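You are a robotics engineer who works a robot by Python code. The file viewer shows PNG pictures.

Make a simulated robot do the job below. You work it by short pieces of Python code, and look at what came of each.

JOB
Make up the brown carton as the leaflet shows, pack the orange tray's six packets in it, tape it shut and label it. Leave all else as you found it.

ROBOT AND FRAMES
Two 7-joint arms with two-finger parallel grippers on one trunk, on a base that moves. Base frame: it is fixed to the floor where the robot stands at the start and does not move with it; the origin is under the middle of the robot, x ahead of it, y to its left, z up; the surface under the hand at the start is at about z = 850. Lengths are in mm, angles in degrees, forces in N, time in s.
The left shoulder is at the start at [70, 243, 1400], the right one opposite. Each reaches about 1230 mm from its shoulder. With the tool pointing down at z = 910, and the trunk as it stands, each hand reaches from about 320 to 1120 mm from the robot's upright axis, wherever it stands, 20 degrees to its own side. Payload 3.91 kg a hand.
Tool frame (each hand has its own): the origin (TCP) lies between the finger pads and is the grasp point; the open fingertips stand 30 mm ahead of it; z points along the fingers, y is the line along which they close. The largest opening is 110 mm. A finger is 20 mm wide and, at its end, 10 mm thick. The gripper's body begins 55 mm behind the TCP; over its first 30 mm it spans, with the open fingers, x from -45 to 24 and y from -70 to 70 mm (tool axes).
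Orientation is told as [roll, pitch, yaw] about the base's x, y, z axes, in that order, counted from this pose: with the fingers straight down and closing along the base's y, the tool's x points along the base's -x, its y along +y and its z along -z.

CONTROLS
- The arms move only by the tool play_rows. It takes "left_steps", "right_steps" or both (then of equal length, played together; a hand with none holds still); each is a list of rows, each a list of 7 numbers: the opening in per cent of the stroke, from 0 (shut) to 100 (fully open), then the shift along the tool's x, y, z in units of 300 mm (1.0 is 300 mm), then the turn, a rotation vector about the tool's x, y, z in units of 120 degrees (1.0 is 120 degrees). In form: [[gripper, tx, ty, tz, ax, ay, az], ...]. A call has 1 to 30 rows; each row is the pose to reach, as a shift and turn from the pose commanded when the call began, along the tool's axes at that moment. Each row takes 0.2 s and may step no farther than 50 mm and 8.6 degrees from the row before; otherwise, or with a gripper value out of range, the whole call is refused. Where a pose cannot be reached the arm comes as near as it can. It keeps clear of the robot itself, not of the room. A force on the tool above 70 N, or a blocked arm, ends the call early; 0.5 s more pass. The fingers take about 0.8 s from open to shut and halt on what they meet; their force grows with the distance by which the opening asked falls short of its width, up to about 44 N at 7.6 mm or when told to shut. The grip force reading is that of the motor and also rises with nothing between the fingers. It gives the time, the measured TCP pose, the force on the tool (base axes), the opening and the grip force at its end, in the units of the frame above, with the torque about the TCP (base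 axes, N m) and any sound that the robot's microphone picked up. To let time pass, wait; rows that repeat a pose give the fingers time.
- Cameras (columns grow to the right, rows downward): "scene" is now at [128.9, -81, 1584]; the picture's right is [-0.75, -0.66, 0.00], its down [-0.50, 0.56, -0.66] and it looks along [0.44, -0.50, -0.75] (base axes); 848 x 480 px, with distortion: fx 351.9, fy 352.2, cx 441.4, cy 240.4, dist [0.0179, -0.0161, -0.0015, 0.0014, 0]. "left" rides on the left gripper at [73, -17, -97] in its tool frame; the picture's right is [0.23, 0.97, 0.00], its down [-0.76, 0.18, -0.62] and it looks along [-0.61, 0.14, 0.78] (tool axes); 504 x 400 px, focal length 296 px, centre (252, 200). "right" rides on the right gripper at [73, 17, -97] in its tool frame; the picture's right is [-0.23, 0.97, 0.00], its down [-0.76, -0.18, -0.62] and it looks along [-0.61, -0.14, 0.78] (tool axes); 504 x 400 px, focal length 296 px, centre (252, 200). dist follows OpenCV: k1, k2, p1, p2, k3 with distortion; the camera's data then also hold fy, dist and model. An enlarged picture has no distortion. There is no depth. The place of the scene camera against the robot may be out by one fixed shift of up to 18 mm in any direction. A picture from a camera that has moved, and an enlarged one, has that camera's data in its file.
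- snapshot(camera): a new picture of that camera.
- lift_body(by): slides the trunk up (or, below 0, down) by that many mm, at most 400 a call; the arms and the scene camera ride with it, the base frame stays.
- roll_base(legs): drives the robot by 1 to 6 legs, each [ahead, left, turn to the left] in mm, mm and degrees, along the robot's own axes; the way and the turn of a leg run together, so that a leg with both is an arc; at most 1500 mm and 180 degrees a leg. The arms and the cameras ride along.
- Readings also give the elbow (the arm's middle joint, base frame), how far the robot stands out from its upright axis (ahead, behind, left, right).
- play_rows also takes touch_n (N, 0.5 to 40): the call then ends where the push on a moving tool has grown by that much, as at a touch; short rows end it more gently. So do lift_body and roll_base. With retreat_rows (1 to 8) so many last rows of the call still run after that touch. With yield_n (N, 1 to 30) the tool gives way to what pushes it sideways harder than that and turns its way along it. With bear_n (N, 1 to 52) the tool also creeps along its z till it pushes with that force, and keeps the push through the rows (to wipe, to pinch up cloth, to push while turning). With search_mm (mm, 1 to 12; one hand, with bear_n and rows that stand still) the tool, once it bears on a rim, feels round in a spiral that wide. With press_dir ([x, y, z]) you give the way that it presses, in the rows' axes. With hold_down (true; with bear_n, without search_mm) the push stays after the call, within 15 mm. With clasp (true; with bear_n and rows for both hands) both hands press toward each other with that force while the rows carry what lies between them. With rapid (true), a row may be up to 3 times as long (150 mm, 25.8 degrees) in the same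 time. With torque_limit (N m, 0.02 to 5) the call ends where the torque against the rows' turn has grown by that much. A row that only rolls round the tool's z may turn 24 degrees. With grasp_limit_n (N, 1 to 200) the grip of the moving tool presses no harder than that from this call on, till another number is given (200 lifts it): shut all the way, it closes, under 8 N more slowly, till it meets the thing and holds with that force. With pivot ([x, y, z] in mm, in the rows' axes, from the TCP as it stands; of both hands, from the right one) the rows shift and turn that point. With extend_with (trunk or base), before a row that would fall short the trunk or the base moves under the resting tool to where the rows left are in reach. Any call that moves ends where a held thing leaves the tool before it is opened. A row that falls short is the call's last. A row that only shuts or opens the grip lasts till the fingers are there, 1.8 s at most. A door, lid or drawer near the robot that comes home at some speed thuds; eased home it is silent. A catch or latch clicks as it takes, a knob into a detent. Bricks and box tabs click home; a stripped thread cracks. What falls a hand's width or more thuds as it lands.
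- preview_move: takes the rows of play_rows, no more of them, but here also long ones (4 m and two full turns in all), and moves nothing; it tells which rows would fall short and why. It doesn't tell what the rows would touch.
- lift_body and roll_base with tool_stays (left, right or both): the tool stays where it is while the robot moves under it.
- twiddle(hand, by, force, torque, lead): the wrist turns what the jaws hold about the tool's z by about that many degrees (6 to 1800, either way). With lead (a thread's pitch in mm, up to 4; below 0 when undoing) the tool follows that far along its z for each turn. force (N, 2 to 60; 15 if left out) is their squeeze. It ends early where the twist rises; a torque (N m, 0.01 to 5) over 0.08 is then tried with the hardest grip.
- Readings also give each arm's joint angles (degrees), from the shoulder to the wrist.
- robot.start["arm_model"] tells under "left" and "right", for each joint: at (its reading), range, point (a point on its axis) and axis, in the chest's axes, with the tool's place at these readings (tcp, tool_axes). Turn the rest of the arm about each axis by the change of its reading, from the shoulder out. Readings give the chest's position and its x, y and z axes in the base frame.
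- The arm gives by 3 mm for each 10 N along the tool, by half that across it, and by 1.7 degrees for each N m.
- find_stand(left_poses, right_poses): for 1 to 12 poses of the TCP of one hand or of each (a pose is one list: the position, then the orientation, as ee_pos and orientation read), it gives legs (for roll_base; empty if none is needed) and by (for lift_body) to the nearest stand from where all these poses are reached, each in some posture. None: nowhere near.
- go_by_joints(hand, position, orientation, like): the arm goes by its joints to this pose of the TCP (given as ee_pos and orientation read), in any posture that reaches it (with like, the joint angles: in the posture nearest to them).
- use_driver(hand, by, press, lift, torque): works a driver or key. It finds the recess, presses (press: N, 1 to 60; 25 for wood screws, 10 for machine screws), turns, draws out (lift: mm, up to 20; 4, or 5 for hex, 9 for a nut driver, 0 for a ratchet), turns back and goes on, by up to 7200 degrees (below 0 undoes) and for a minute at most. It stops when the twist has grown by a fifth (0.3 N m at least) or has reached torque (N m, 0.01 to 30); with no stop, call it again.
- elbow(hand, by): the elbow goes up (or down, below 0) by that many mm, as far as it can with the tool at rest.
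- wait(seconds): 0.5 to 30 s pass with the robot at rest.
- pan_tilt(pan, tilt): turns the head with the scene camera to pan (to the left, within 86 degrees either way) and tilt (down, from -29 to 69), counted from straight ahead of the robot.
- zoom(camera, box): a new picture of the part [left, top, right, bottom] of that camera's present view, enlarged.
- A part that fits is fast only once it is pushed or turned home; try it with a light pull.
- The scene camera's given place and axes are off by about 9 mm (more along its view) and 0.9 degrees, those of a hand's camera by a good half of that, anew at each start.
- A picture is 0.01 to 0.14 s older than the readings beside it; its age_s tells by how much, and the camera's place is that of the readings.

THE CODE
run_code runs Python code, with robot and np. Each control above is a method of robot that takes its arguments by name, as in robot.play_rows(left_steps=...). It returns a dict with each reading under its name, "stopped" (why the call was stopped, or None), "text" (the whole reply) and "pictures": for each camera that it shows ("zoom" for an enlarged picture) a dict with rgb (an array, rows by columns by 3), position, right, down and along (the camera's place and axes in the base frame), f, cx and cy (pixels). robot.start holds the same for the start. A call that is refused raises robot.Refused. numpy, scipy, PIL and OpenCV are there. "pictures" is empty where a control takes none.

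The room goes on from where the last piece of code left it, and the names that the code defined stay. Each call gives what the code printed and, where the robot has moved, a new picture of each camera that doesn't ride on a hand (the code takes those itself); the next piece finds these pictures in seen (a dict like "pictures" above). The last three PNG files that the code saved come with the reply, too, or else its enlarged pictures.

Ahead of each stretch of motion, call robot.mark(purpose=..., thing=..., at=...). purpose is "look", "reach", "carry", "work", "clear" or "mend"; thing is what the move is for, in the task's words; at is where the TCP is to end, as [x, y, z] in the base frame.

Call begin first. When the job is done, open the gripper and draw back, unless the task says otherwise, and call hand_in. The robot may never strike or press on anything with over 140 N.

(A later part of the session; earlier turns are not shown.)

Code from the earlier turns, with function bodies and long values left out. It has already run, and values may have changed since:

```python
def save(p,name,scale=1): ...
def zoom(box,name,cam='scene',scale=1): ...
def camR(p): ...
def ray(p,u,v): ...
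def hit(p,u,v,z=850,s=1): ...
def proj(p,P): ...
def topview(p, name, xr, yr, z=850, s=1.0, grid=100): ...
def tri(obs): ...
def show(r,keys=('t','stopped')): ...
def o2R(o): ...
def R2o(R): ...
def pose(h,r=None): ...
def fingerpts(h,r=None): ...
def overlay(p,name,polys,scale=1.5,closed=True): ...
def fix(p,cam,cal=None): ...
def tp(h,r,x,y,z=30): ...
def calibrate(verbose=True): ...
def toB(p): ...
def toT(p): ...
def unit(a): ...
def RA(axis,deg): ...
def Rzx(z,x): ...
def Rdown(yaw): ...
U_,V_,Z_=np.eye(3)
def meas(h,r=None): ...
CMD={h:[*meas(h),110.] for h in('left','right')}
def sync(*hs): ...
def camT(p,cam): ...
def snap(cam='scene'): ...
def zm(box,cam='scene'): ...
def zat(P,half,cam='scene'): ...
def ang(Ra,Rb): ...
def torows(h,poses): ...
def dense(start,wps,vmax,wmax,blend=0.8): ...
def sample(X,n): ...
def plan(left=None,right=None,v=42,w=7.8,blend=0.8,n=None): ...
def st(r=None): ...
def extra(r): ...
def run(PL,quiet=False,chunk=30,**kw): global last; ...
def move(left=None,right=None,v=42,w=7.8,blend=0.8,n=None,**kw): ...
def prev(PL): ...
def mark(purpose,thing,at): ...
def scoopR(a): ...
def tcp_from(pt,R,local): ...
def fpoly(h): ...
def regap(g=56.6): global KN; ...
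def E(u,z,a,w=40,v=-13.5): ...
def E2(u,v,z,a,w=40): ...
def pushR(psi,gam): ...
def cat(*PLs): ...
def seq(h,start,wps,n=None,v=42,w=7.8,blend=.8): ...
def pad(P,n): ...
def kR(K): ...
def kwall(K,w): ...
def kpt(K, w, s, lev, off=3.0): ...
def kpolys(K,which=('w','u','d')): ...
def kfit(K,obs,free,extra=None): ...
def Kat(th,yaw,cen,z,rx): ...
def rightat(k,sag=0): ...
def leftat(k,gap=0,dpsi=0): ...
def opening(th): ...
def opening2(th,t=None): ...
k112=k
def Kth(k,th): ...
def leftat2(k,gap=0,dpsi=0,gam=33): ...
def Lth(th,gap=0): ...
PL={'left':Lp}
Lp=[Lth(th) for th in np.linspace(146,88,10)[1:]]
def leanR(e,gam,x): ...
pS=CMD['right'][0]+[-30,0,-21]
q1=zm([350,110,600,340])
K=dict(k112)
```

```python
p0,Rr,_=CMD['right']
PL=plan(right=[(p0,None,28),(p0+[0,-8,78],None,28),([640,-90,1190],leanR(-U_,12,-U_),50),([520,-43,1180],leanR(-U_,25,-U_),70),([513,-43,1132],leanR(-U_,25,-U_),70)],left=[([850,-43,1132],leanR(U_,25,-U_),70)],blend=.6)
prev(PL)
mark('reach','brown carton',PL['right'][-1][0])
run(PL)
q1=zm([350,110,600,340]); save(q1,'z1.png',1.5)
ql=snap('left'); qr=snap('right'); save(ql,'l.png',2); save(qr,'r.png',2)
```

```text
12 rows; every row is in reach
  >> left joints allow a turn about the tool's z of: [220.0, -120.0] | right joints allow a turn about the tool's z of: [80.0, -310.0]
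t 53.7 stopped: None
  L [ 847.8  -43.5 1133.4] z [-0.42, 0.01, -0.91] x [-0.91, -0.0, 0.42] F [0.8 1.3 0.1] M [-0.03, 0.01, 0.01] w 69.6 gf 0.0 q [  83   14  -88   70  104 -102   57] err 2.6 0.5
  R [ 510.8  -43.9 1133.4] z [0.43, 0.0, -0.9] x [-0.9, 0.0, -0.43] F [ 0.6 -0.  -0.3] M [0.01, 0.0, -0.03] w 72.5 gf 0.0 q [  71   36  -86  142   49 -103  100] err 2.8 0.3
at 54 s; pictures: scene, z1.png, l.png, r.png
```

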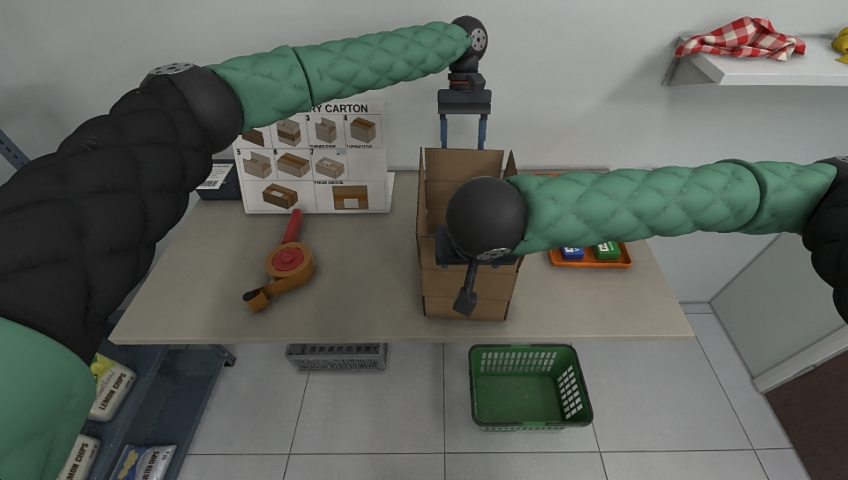

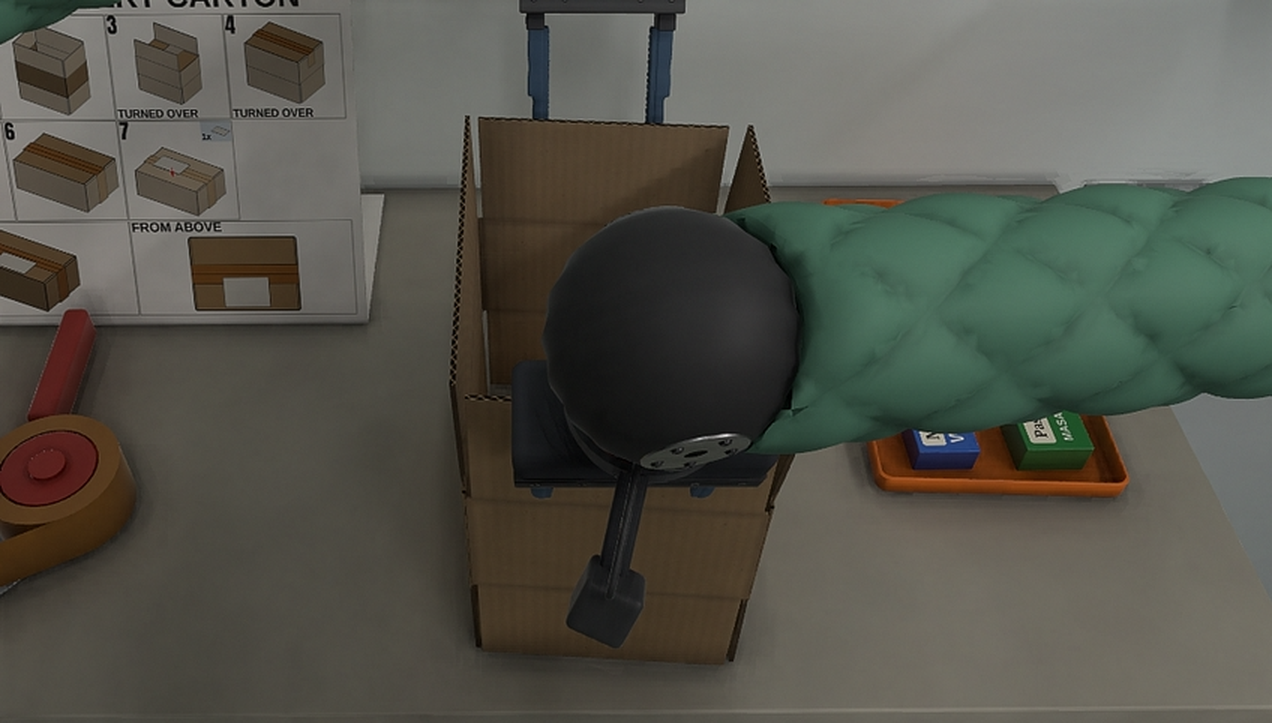

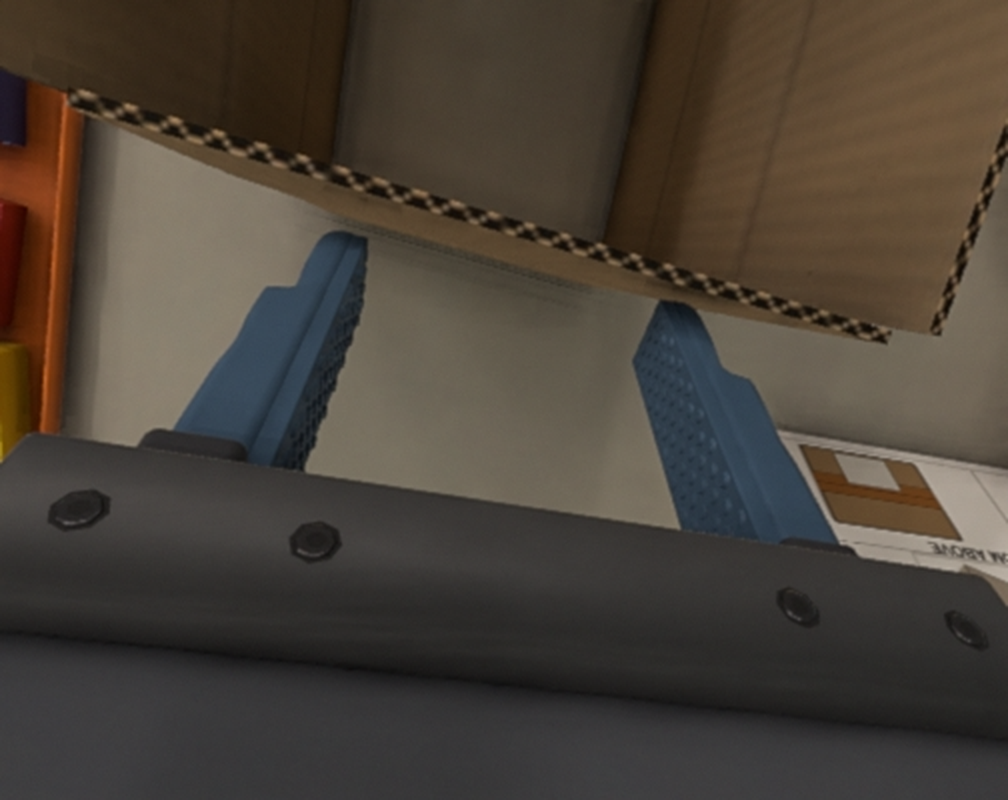

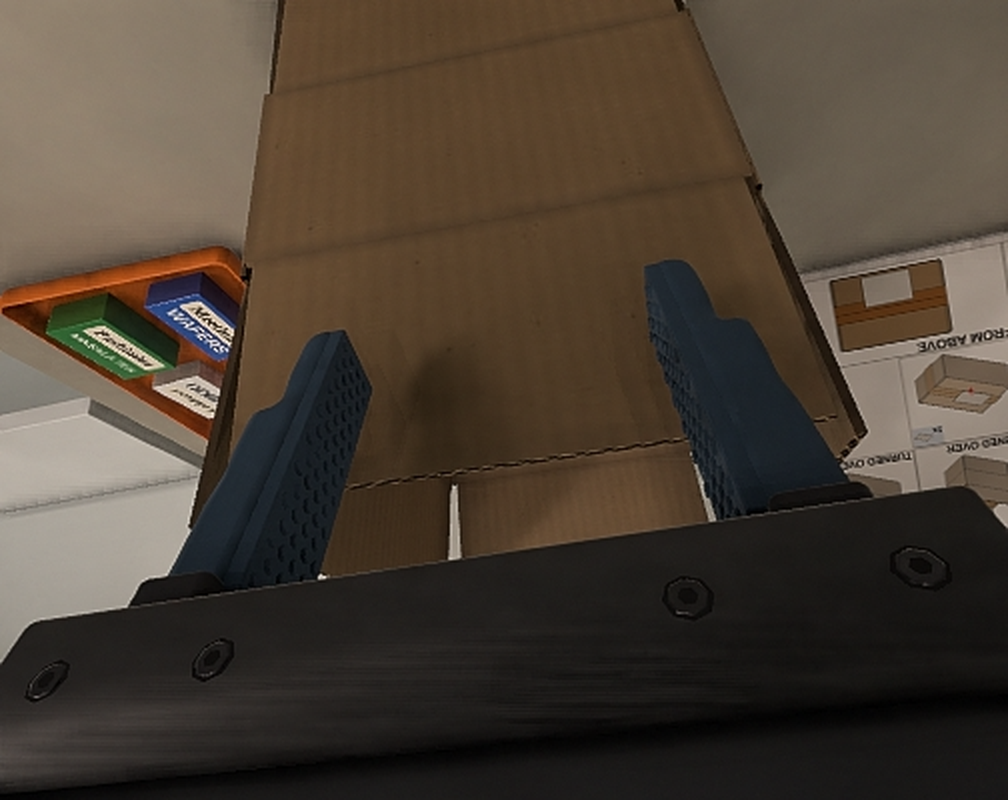

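```python
obs=[(q1,(479,121),1.5,('AB',3,2,0)),(q1,(727,128),1.5,('AB',-3,2,0)),(q1,(481,648),1.5,('CD',-3,-2)),(q1,(728,661),1.5,('CD',3,-2)),(q1,(465,401),1.5,('CD',-3,2)),(q1,(467,116),1.5,('DA',-3,2,1.5)),(q1,(751,125),1.5,('BC',3,2,1.5)),
(ql,(68,107),2,('AB',-3,2)),(ql,(888,344),2,('AB',3,2)),(qr,(264,96),2,('CD',0,-1)),(qr,(688,11),2,('CD',-.01,-1)),(qr,(752,176),2,('CD',-.01,1)),(qr,(245,266),2,('CD',0,1))]
K=kfit(K,obs,['x','y','z','yaw','th','uBC','uAB','uCD','uDA'])
def flapat(k,w,f,r,gam,width=70,s=None,xdir=None,gap=0):
    # pose of a hand whose fingertips bear on flap w (angle f) at radius r
    P,Q,e,o=kwall(k,w); k2=dict(k); k2['u'+w]=f; Ln=np.linalg.norm(Q-P)
    X=kpt(k2,w,Ln/2 if s is None else s,1+r/k['F'],3+gap); oo=kR(k)@o; fr=np.radians(f); nrm=oo*np.cos(fr)+Z_*np.sin(fr)
    R=leanR(oo,gam,-U_ if xdir is None else xdir)
    ext=10*abs(R[:,0]@nrm)+(width/2+10)*abs(R[:,1]@nrm)
    return (X+nrm*ext-R[:,2]*30,R,width)
Ksq=dict(K); Ksq['th']=90; Ksq['x']=K['x']+90*np.cos(np.radians(K['th']))
fs=[-4,0,8,18,30,42,54,66,78,90,98,105]
gamf=lambda f: np.interp(f,[0,90,125],[25,18,15])
Lp=[flapat(Ksq,'AB',f,62,gamf(f)) for f in fs]; Rp=[flapat(Ksq,'CD',f,62,gamf(f)) for f in fs]
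print(Lp[0][0],Rp[0][0],Lp[-1][0],Rp[-1][0])
PL={'left':Lp,'right':Rp}
prev({'left':Lp+[flapat(Ksq,'AB',130,62,15)],'right':Rp+[flapat(Ksq,'CD',130,62,15)]})
```

```text
{'x': np.float64(814.3), 'y': np.float64(-136.2), 'z': np.float64(990.8), 'yaw': np.float64(0.4), 'th': np.float64(86.0), 'uBC': np.float64(-6.4), 'uAB': np.float64(2.3), 'uCD': np.float64(-1.5), 'uDA': np.float64(-1.7)}
res [-1.3 -0.7  1.8  0.3  1.9  2.2 -2.3  2.1  0.3  0.  -0.  -0.2  0.  -0.  -0.1 -0.1  0.2  0.2  3.1 -0.6 -2.4 -0.7 -0.3  2.1  1.2  2.4]
[ 849.5  -45.8 1128.4] [ 530.1  -48.  1128.4] [ 766.4  -46.4 1061.1] [ 613.2  -47.4 1061.1]
13 rows; every row is in reach
at 54 s; pictures: scene
```

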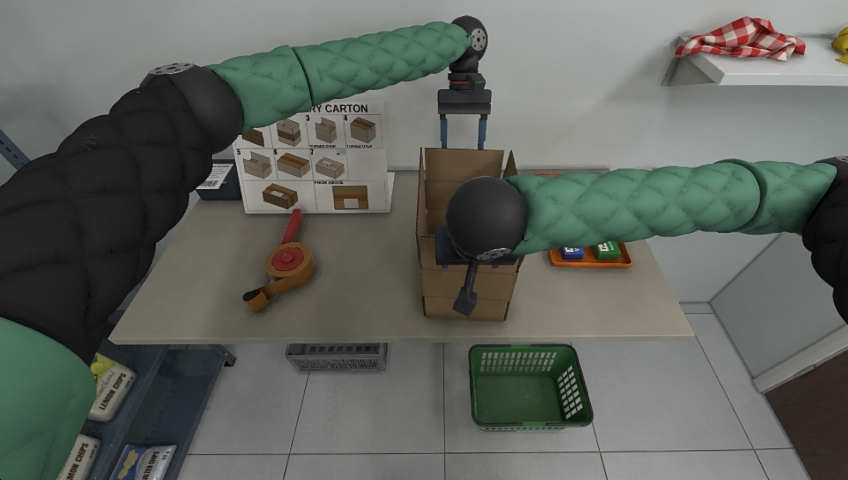

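```python
mark('work','brown carton',Lp[-1][0])
run({'left':Lp[:6],'right':Rp[:6]})
run({'left':Lp[6:],'right':Rp[6:]})
q1=zm([350,110,600,340]); save(q1,'z1.png',1.5)
save(snap('left'),'l.png',2)
```

```text
>> left joints allow a turn about the tool's z of: [230.0, -110.0] | right joints allow a turn about the tool's z of: [100.0, -290.0]
t 55.4 stopped: None
  L [ 793.6  -46.5 1122.8] z [-0.37, 0.0, -0.93] x [-0.93, -0.0, 0.37] F [5.1 0.7 1.3] M [-0.04, -0.08, 0.06] w 69.6 gf 0.0 q [ 82  18 -88  81 102 -98  64] err 3.9 0.5
  R [ 583.2  -45.8 1120. ] z [0.36, 0.0, -0.93] x [-0.93, -0.0, -0.36] F [-2.8  0.3  1.7] M [-0.02, 0.04, -0.11] w 70.4 gf 0.1 q [ 71  38 -84 133  53 -97  91] err 2.3 0.5
  >> left joints allow a turn about the tool's z of: [230.0, -110.0] | right joints allow a turn about the tool's z of: [110.0, -290.0]
t 57.1 stopped: None
  L [ 764.3  -47.2 1064.5] z [-0.29, 0.0, -0.96] x [-0.96, -0.01, 0.29] F [ 1.4 -2.6  5.6] M [-0.06, -0.05, 0.02] w 69.7 gf 0.0 q [ 79  20 -90  87  95 -92  67] err 4.1 0.4
  R [ 614.7  -46.4 1062.6] z [0.29, 0.0, -0.96] x [-0.96, -0.0, -0.29] F [-0.2  2.1  3.6] M [-0.06, 0.02, 0.0] w 70.3 gf 0.1 q [ 69  38 -86 126  54 -92  87] err 2.4 0.2
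at 57 s; pictures: scene, z1.png, l.png
```

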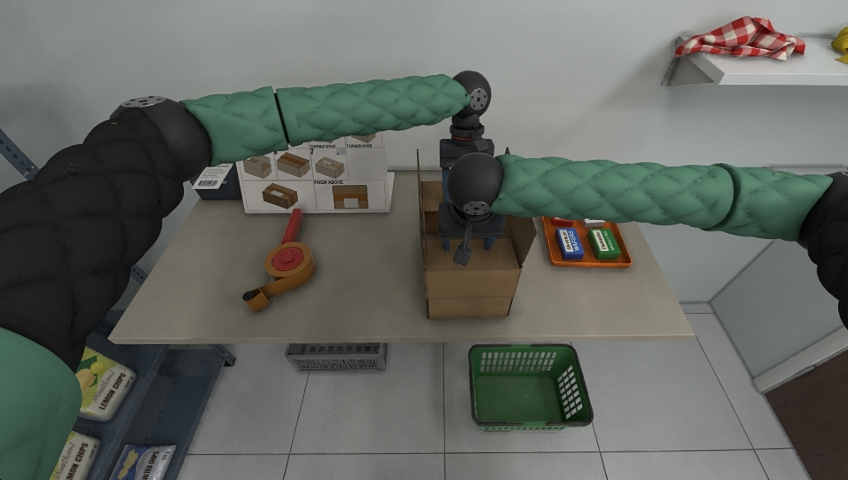

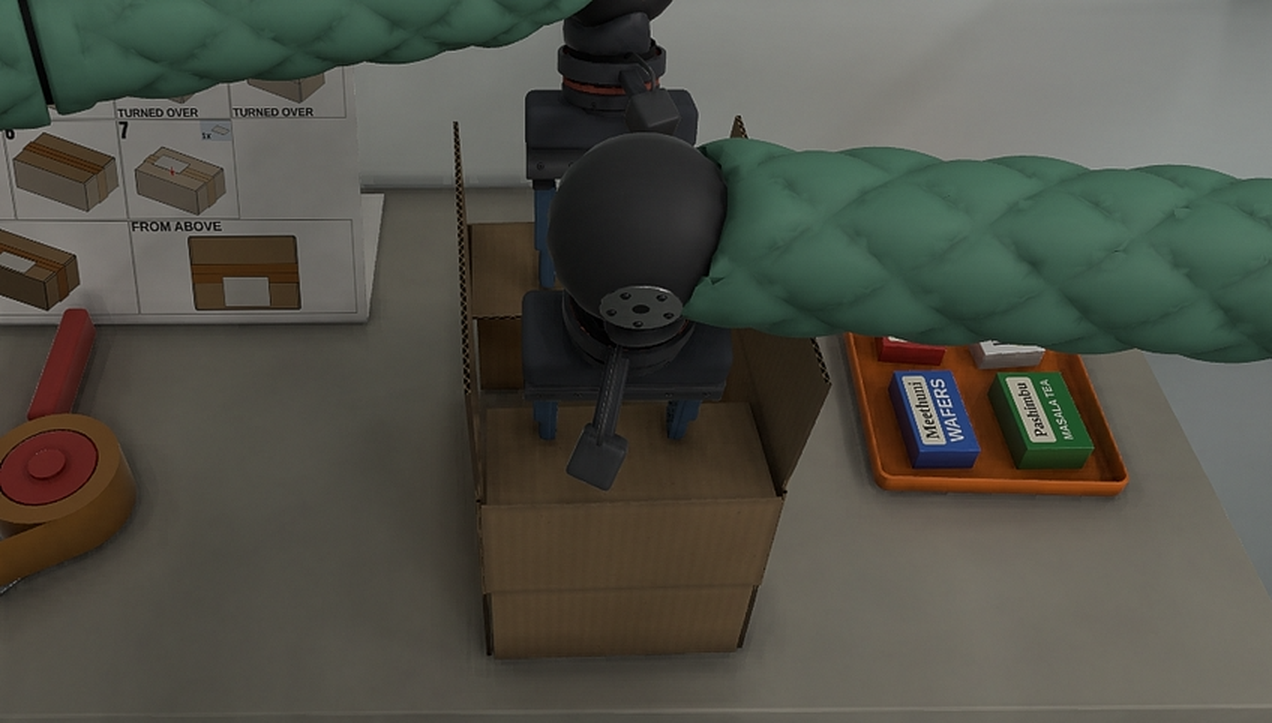

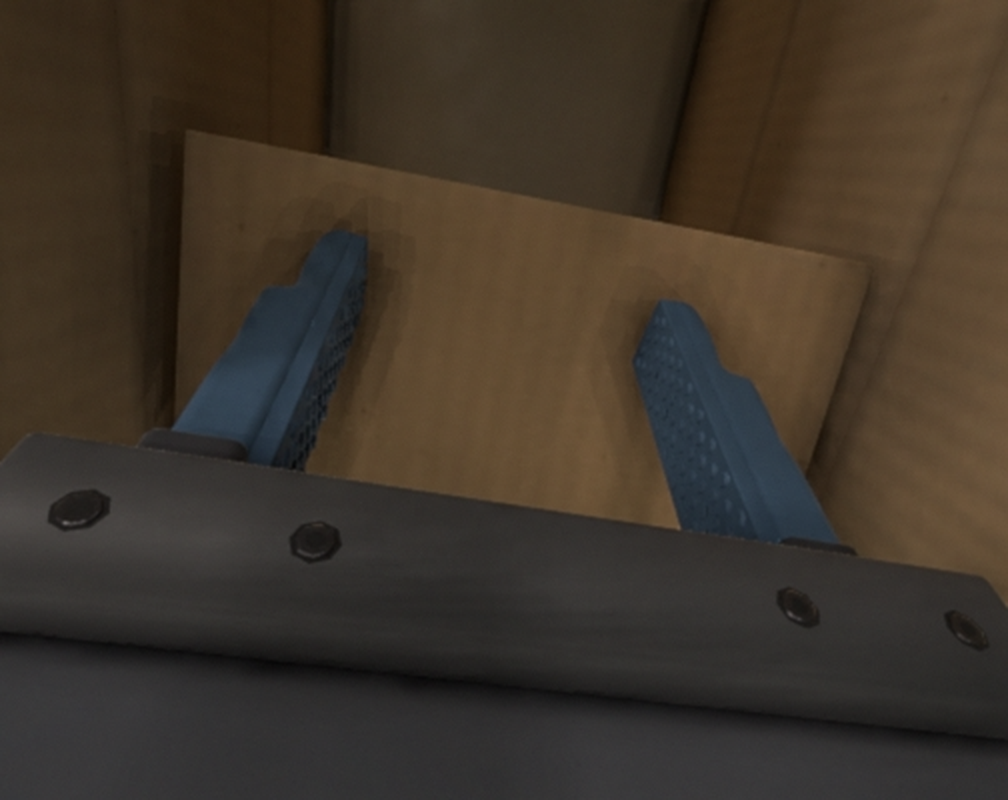

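```python
fs=[110,114,118,122]
run({'left':[flapat(Ksq,'AB',f,62,gamf(f)) for f in fs],'right':[flapat(Ksq,'CD',f,62,gamf(f)) for f in fs]},touch_n=6)
fs=[112,100,88,76,64,55]
mark('clear','brown carton',flapat(Ksq,'AB',55,62,20)[0])
run({'left':[flapat(Ksq,'AB',f,62,gamf(f)) for f in fs],'right':[flapat(Ksq,'CD',f,62,gamf(f)) for f in fs]})
q1=zm([350,110,600,340]); save(q1,'z1.png',1.5)
ql=snap('left'); qr=snap('right'); save(ql,'l.png',2); save(qr,'r.png',2)
```

```text
>> left joints allow a turn about the tool's z of: [230.0, -110.0] | right joints allow a turn about the tool's z of: [110.0, -280.0]
t 58.2 stopped: None
  L [ 766.9  -47.6 1049.7] z [-0.27, 0.01, -0.96] x [-0.96, -0.0, 0.27] F [ 0.1 -1.3  3.9] M [0.1, -0.03, 0.0] w 69.7 gf 0.1 q [ 78  20 -91  87  93 -90  67] err 5.3 0.7
  R [ 610.1  -47.  1046.7] z [0.27, 0.0, -0.96] x [-0.96, -0.0, -0.27] F [ 1.9 -0.5  3.7] M [-0.06, -0.02, 0.06] w 70.4 gf 0.1 q [ 67  38 -86 126  53 -91  86] err 1.5 0.3
  >> left joints allow a turn about the tool's z of: [230.0, -110.0] | right joints allow a turn about the tool's z of: [100.0, -290.0]
t 59.9 stopped: None
  L [ 779.6  -45.9 1110.4] z [-0.36, 0.0, -0.93] x [-0.93, 0.0, 0.36] F [0.7 0.4 0. ] M [-0.01, -0.01, 0.0] w 69.6 gf 0.0 q [ 81  19 -89  84 100 -96  65] err 3.9 0.3
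  R [ 596.8  -47.6 1107.9] z [0.35, 0.01, -0.94] x [-0.94, -0.0, -0.35] F [-0.1  0.5  0.3] M [-0.04, 0.01, 0.01] w 70.4 gf 0.1 q [ 71  38 -84 131  53 -95  90] err 0.5 0.4
at 60 s; pictures: scene, z1.png, l.png, r.png
```

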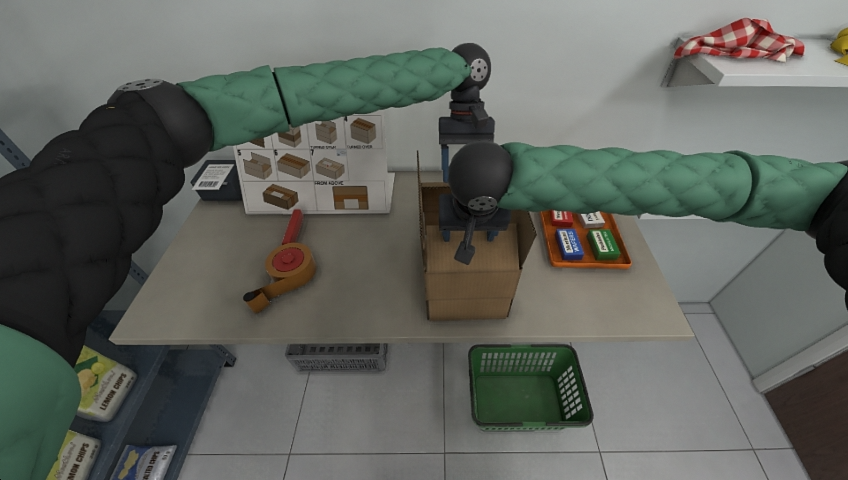

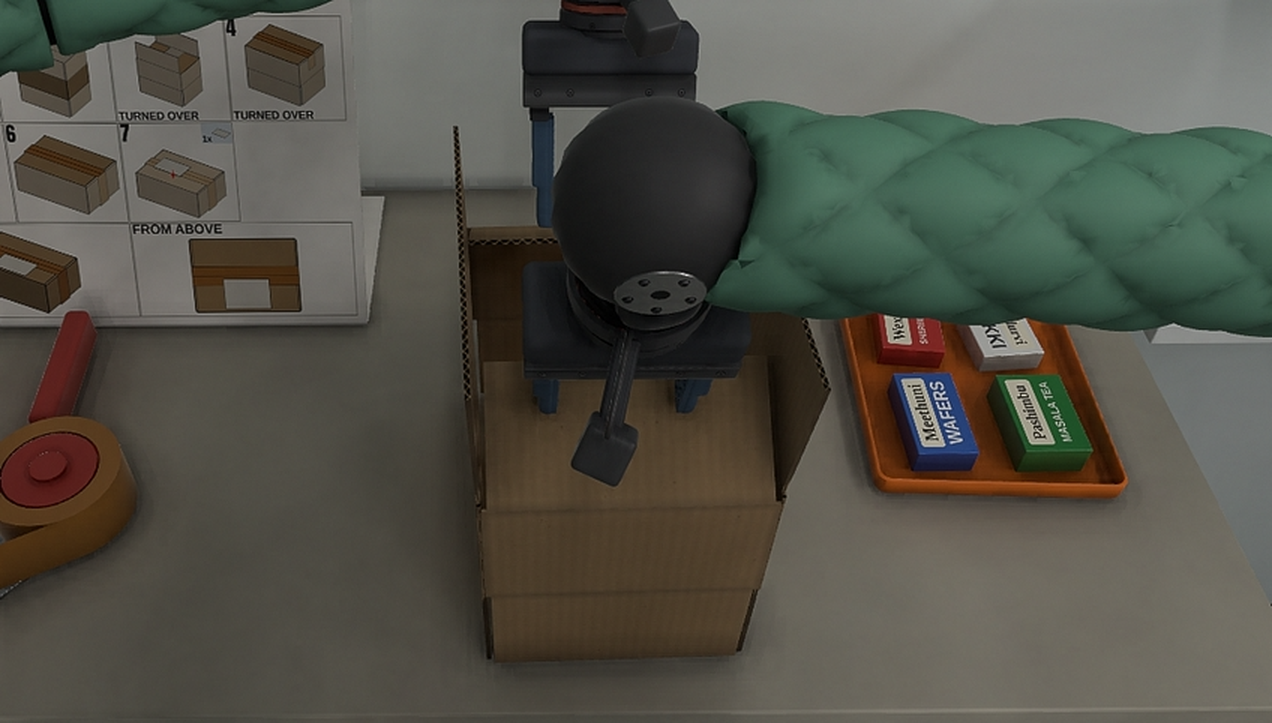

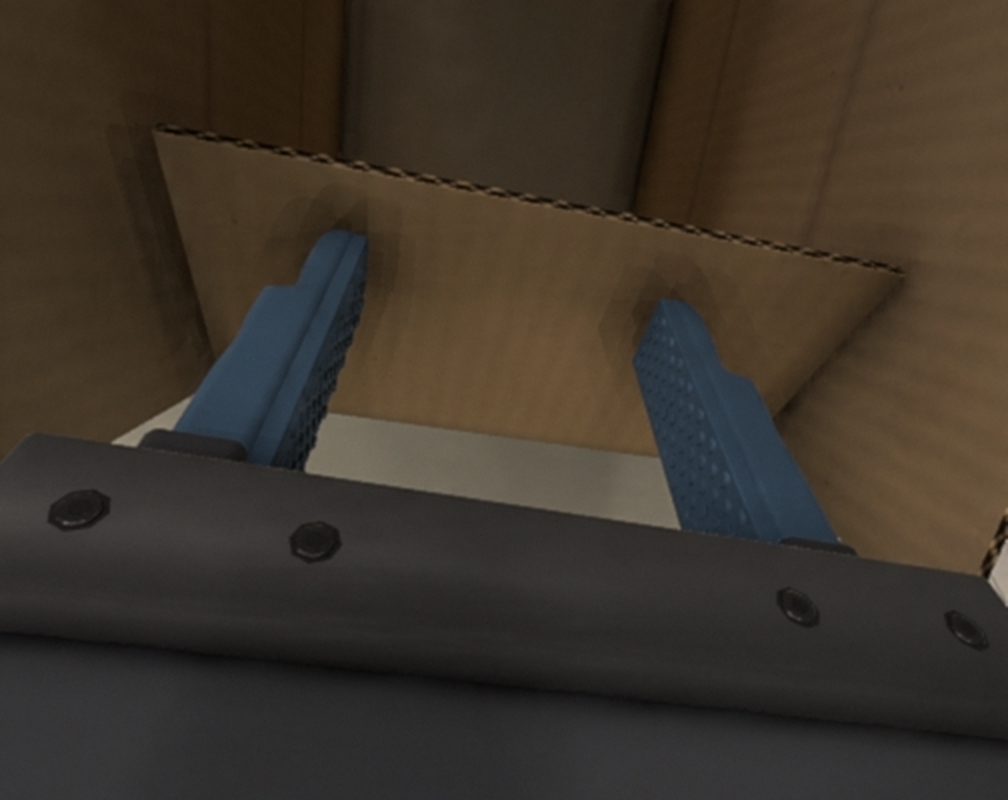

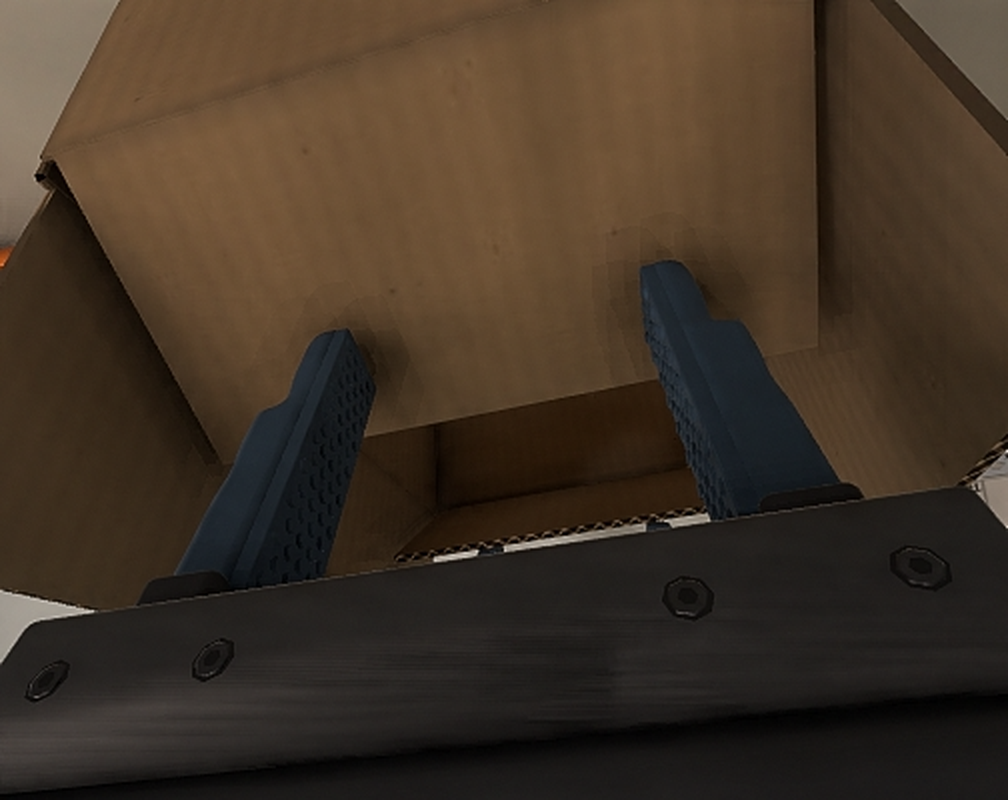

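```python
K.update(uAB=58,uCD=58,th=90,yaw=3)
obs=[(q1,(492,661),1.5,('CD',-3,-2)),(q1,(736,655),1.5,('CD',3,-2)),(q1,(456,126),1.5,('DA',-3,2,1.5)),(q1,(467,399),1.5,('DA',3,2,1.5)),(q1,(829,388),1.5,('BC',-3,2,1.5)),(q1,(485,362),1.5,('CD',-3,2)),(q1,(768,354),1.5,('CD',3,2)),(q1,(470,241),1.5,('AB',3,2)),
(q1,(483,510),1.5,('CD',-.01,1)),(q1,(781,502),1.5,('CD',0,1)),
(ql,(152,132),2,('AB',-3,2)),(ql,(904,277),2,('AB',3,2)),(qr,(218,463),2,('CD',3,2)),(qr,(818,346),2,('CD',-3,2)),(qr,(40,160),2,('CD',0,1))]
K=kfit(K,obs,['x','y','z','yaw','th','uBC','uAB','uCD','uDA'])
```

```text
{'x': np.float64(820.9), 'y': np.float64(-129.4), 'z': np.float64(991.2), 'yaw': np.float64(3.8), 'th': np.float64(87.8), 'uBC': np.float64(-6.1), 'uAB': np.float64(58.0), 'uCD': np.float64(61.0), 'uDA': np.float64(-2.0)}
res [ 2.6  1.3 -0.1  0.8 -0.1  0.1  0.1  0.8 -0.   2.1 -0.4 -0.5 -0.1  0.4 -0.8 -1.3 -0.5 -0.3  1.4 -0.1  0.1 -1.2 -0.6 -0.   3.3  0.4 -0.1  1.1  0.5  1.1]
at 60 s; pictures: none, as the robot has not moved
```

```python
def kc(k,a,b,z):
    # point a along the seam (away), b to the left of the carton's middle
    t=np.radians(k['th']); R=RA(Z_,k['yaw']); c=np.array([k['x'],k['y'],0])+R@np.array([(k['W']*np.cos(t)-k['L'])/2,k['W']*np.sin(t)/2,0])
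    return c+R@np.array([a+b*np.cos(t),b,0])+[0,0,z]
dd=kR(K)@U_; nn=kR(K)@V_
Lpre=flapat(K,'DA',-2,70,22,70,xdir=nn,gap=10)
Rh=Rdown(90+K['yaw']-1)
Lp=seq('left',CMD['left'],[([795,-35,1178],leanR(U_,18,-U_)),([760,60,1185],leanR([1,2,0],18,[-.5,1,0])),(Lpre[0]+[0,12,35],Lpre[1]),Lpre],blend=.6)
Rp=[tuple(CMD['right'])]+seq('right',CMD['right'],[([600,-50,1135],leanR(-U_,15,[-1,-.3,0]),80),(kc(K,0,-20,1128),Rh,110)],n=len(Lp)-1)
PL={'left':Lp,'right':Rp}; prev(PL)
mark('reach','brown carton',Rp[-1][0])
run(PL)
q1=zm([350,110,600,340]); overlay(q1,'z1.png',kpolys(K,'u'))
qr=snap('right'); overlay(qr,'r.png',kpolys(K,'u')[1::2]+fpoly('right'),2)
```

```text
17 rows; every row is in reach
  >> left joints allow a turn about the tool's z of: [150.0, -190.0] | right joints allow a turn about the tool's z of: [190.0, -150.0]
t 64.4 stopped: None
  L [ 682.2   76.8 1143.6] z [0.02, -0.37, -0.93] x [-0.06, 0.93, -0.37] F [-0.   0.3 -1.2] M [-0.04, 0.06, 0.02] w 69.6 gf 0.1 q [ 73  45 -79 117  85 -74 -17] err 3.6 0.3
  R [ 690.   -66.6 1128. ] z [-0.0, 0.0, -1.0] x [0.05, -1.0, -0.0] F [-0.9 -0.2 -0.3] M [-0.0, 0.01, 0.01] w 110.2 gf 0.0 q [ 81  38 -88 113  82 -89 -17] err 1.5 0.1
at 64 s; pictures: scene, z1.png, r.png
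```

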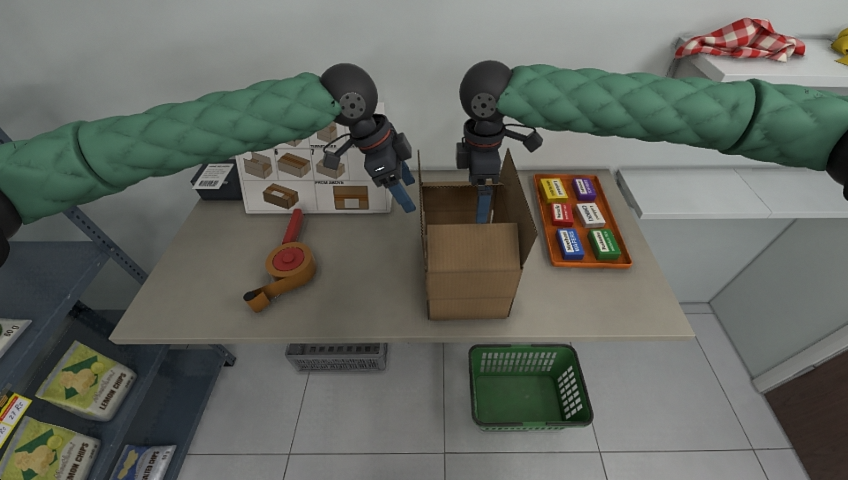

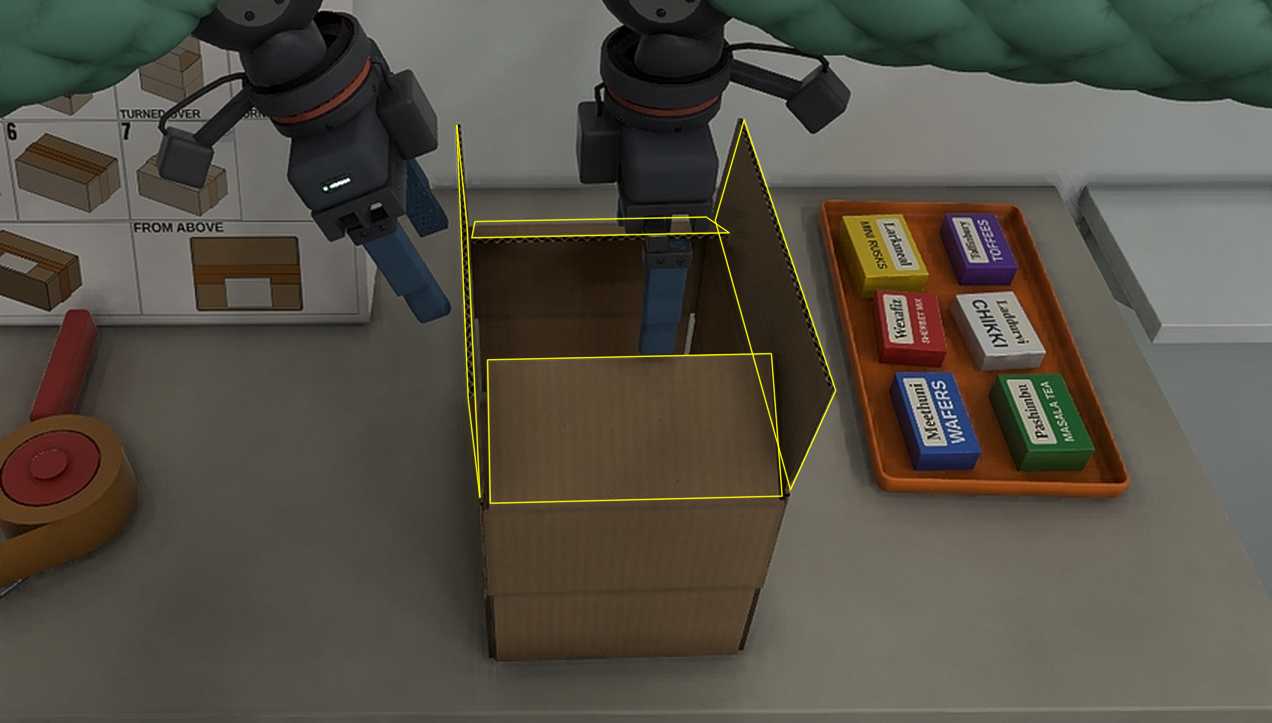

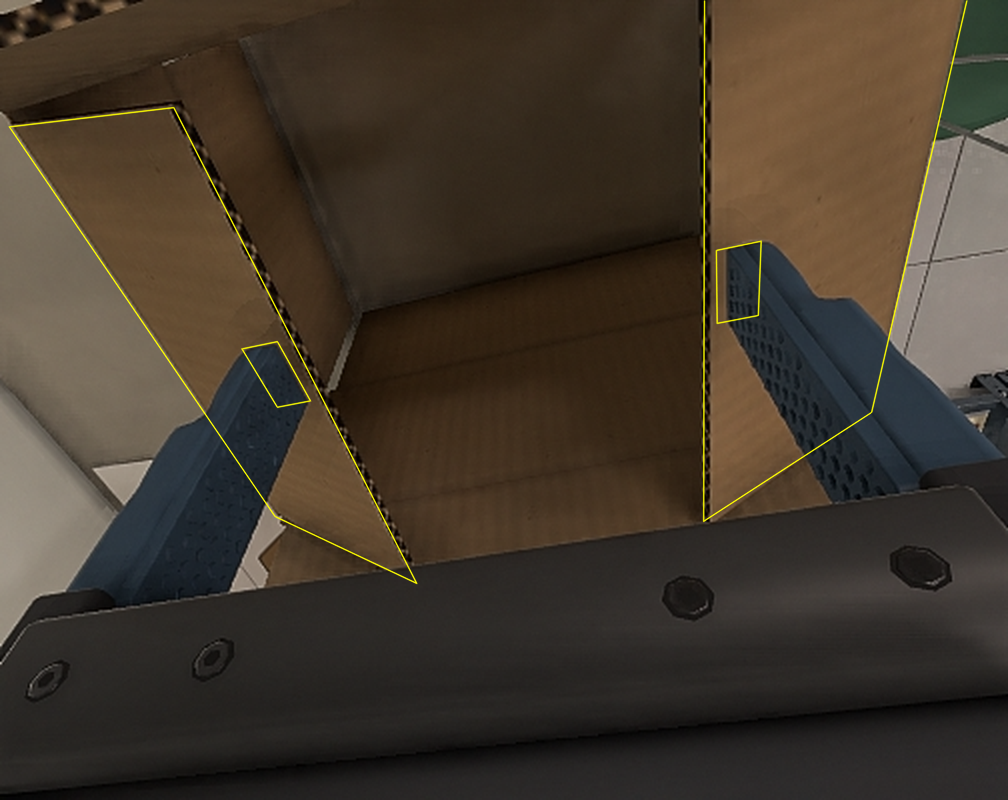

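```python
mark('work','brown carton',kc(K,1,-20,1066))
move(right=[(kc(K,1.5,-20,1112),),(kc(K,1,-20,1066),)],v=14,blend=.3)
gl=lambda f: np.interp(f,[0,60,90],[22,38,30])
Lp=[flapat(K,'DA',f,70,gl(f),70,xdir=nn) for f in(-3,3,10,18,27,36,45,54,62)]
prev({'left':Lp})
mark('work','brown carton',Lp[-1][0])
run({'left':Lp})
q1=zm([350,110,600,340]); save(q1,'z1.png',1.5)
qr=snap('right'); save(qr,'r.png',2)
```

```text
>> right joints allow a turn about the tool's z of: [200.0, -150.0]
t 66.0 stopped: None
  L [ 682.3   77.1 1143.9] z [0.02, -0.37, -0.93] x [-0.06, 0.93, -0.37] F [-0.4 -0.1  0. ] M [-0.02, 0.02, 0.0] w 69.6 gf 0.1 q [ 73  45 -79 117  85 -74 -17] err 3.8 0.4
  R [ 689.6  -67.3 1066.4] z [-0.0, 0.0, -1.0] x [0.05, -1.0, -0.0] F [-1.9  0.4  4. ] M [0.03, 0.02, -0.02] w 109.6 gf 0.0 q [ 78  37 -91 112  77 -86 -18] err 0.8 0.1
9 rows; every row is in reach
  >> left joints allow a turn about the tool's z of: [150.0, -190.0]
t 68.2 stopped: None
  L [ 686.5    1.7 1109.9] z [0.04, -0.61, -0.79] x [-0.05, 0.79, -0.61] F [-0.8  1.   6.6] M [-0.12, -0.02, -0.02] w 69.6 gf 0.0 q [ 66  41 -76 114  84 -59 -19] err 6.0 0.1
  R [ 690.5  -68.7 1066.6] z [0.0, 0.0, -1.0] x [0.05, -1.0, 0.0] F [-0.1 -0.4  3.5] M [-0.01, -0.02, 0.01] w 109.9 gf 0.0 q [ 78  37 -91 112  77 -86 -18] err 1.1 0.1
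at 68 s; pictures: scene, z1.png, r.png
```

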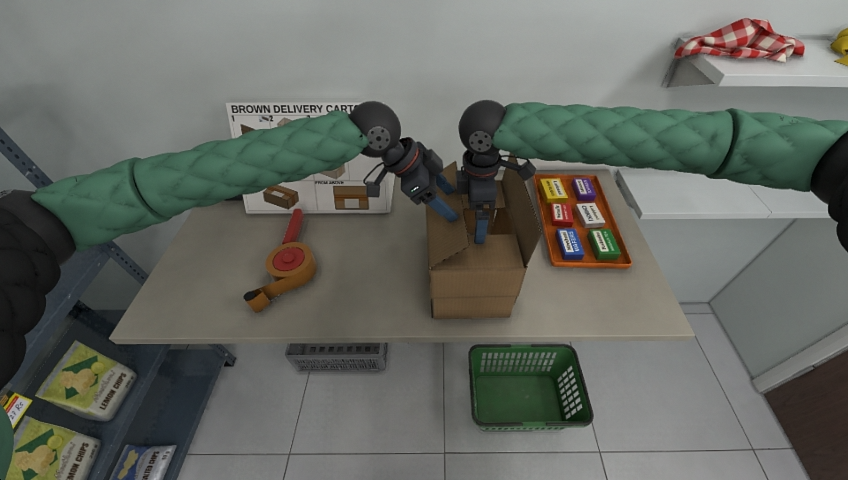

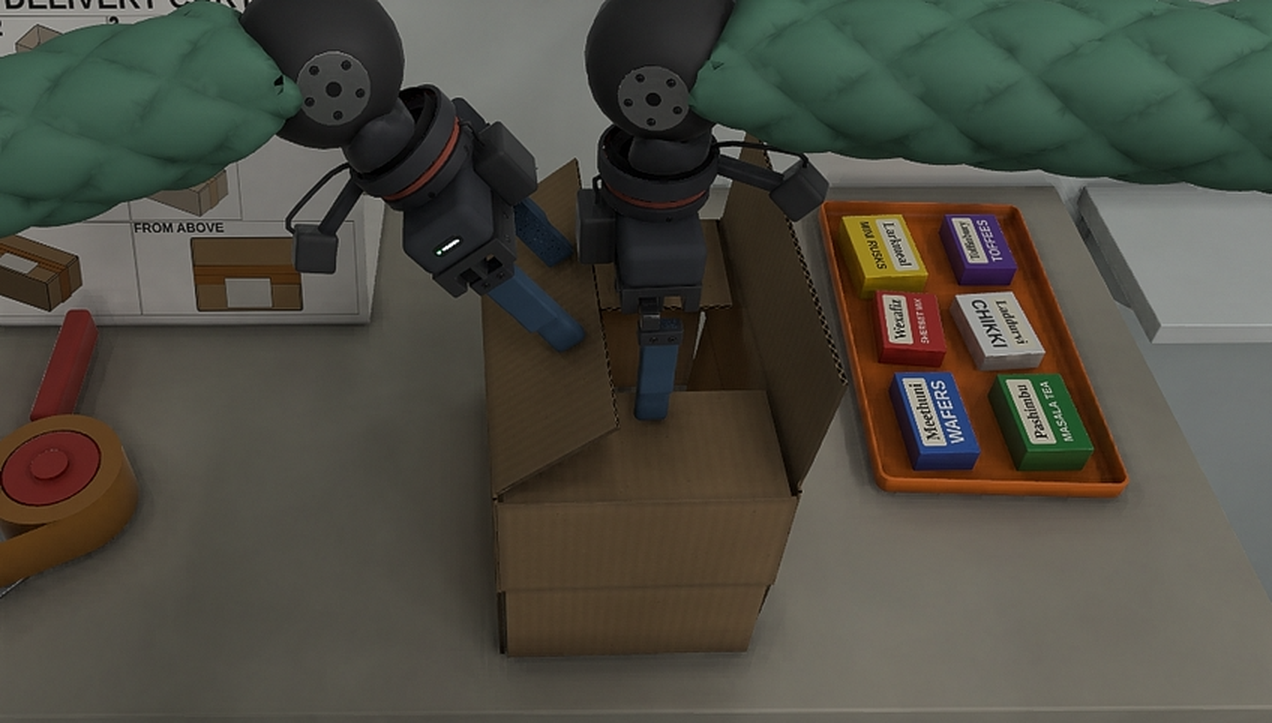

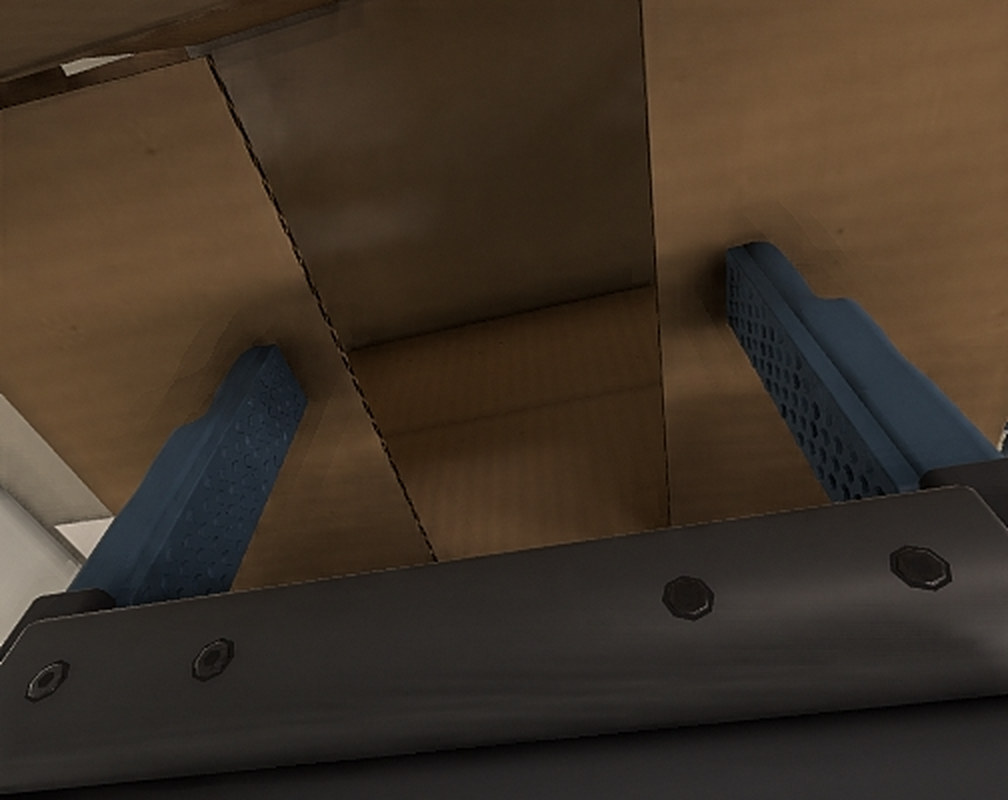

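```python
K.update(uAB=96,uCD=96,uDA=58)
obs=[(q1,(507,657),1.5,('CD',-3,-2)),(q1,(748,651),1.5,('CD',3,-2)),(q1,(578,158),1.5,('DA',-3,2)),(q1,(617,427),1.5,('DA',3,2)),(q1,(847,384),1.5,('BC',-3,2,1.5)),(q1,(767,391),1.5,('CD',3,2)),
(q1,(497,502),1.5,('CD',-.01,1)),(q1,(797,497),1.5,('CD',0,1)),(q1,(499,592),1.5,('CD',-.01,-1)),(q1,(773,585),1.5,('CD',0,-1)),(q1,(733,305),1.5,('AB',-3,2)),(qr,(206,56),2,('AB',-3,2))]
K=kfit(K,obs,['x','y','z','yaw','th','uBC','uAB','uCD','uDA'])
print(kc(K,0,0,0), meas('left')[0]-CMD['left'][0], meas('right')[0]-CMD['right'][0])
```

```text
{'x': np.float64(823.7), 'y': np.float64(-139.3), 'z': np.float64(991.7), 'yaw': np.float64(3.3), 'th': np.float64(88.2), 'uBC': np.float64(-6.8), 'uAB': np.float64(96.6), 'uCD': np.float64(96.0), 'uDA': np.float64(53.7)}
res [ 0.4 -0.1 -0.5 -0.   0.1 -0.3  0.2 -0.  -0.   0.9 -0.9 -0.1  0.2  0.3  0.4 -0.8  1.2 -0.4 -1.3  0.   0.8 -0.2  0.9  0.2]
[691.5 -56.5   0. ] [-2.3  0.7  5.5] [ 0.4 -0.9  0.6]
at 68 s; pictures: none, as the robot has not moved
```

```python
dd=kR(K)@U_; nn=kR(K)@V_
pL,RL=meas('left'); offL=CMD['left'][0]-pL+[0,0,2]
X0=pL+RL@[10,-44,29]; c0=kc(K,0,0,0); a0=(X0-c0)@dd
hinge=kc(K,0,90,K['z']+52.4); v0=X0-hinge; r0=np.sqrt((v0@nn)**2+v0[2]**2-9); print('a',a0,'r',r0)
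def Lflap(f,tilt,w,gam,press=0):
    k=dict(K); k['uDA']=f; X=kpt(k,'DA',130+a0,1+r0/K['F'],3-press)
    R=RA(nn,-tilt)@leanR(nn,gam,nn); return (tcp_from(X,R,[10,-(w/2+9),29])+offL,R,w)
Lp=[Lflap(f,t,w,g,p) for f,t,w,g,p in[(56,1,70,38,0),(60,3,70,38,0),(65,6,62,37,0),(70,9,52,36,0),(75,12,42,35,0),(80,15,32,34,0),(84,18,22,33,0),(87,21,12,32,0),(90,23,6,31,0),(90,25,6,30,2)]]
Rr=Rdown(180+K['yaw'])
Rp=seq('right',CMD['right'],[(kc(K,0,-24,1115),None,100),(kc(K,25,-50,1180),Rdown(125),75),(kc(K,72,-84,1180),Rdown(170),60),(kc(K,75,-84,1134),Rr,60)],blend=.6)
n=max(len(Lp),len(Rp)); PL={'left':pad(Lp,n),'right':pad(Rp,n)}; prev(PL)
mark('work','brown carton',Lp[-1][0])
run(PL)
q1=zm([350,110,600,340]); save(q1,'z1.png',1.5)
qr=snap('right'); save(qr,'r.png',2)
```

```text
a -45.57969543707085 r 55.455253078933566
15 rows; every row is in reach
  >> left joints allow a turn about the tool's z of: [240.0, -230.0] | right joints allow a turn about the tool's z of: [290.0, -50.0]
t 72.3 stopped: None
  L [ 646.   -21.1 1078.6] z [0.39, -0.48, -0.79] x [0.17, 0.88, -0.45] F [1.  0.5 4.3] M [0.0, -0.02, 0.0] w 7.0 gf 0.1 q [ 64  40 -83 125  45 -62  -6] err 5.1 0.4
  R [ 769.2 -135.3 1133.4] z [-0.0, -0.0, -1.0] x [1.0, 0.06, -0.0] F [ 1.  -0.3  0.1] M [-0.02, -0.01, 0.0] w 59.9 gf 0.0 q [  84   41  -90  104   84  -87 -120] err 1.4 0.3
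at 72 s; pictures: scene, z1.png, r.png
```

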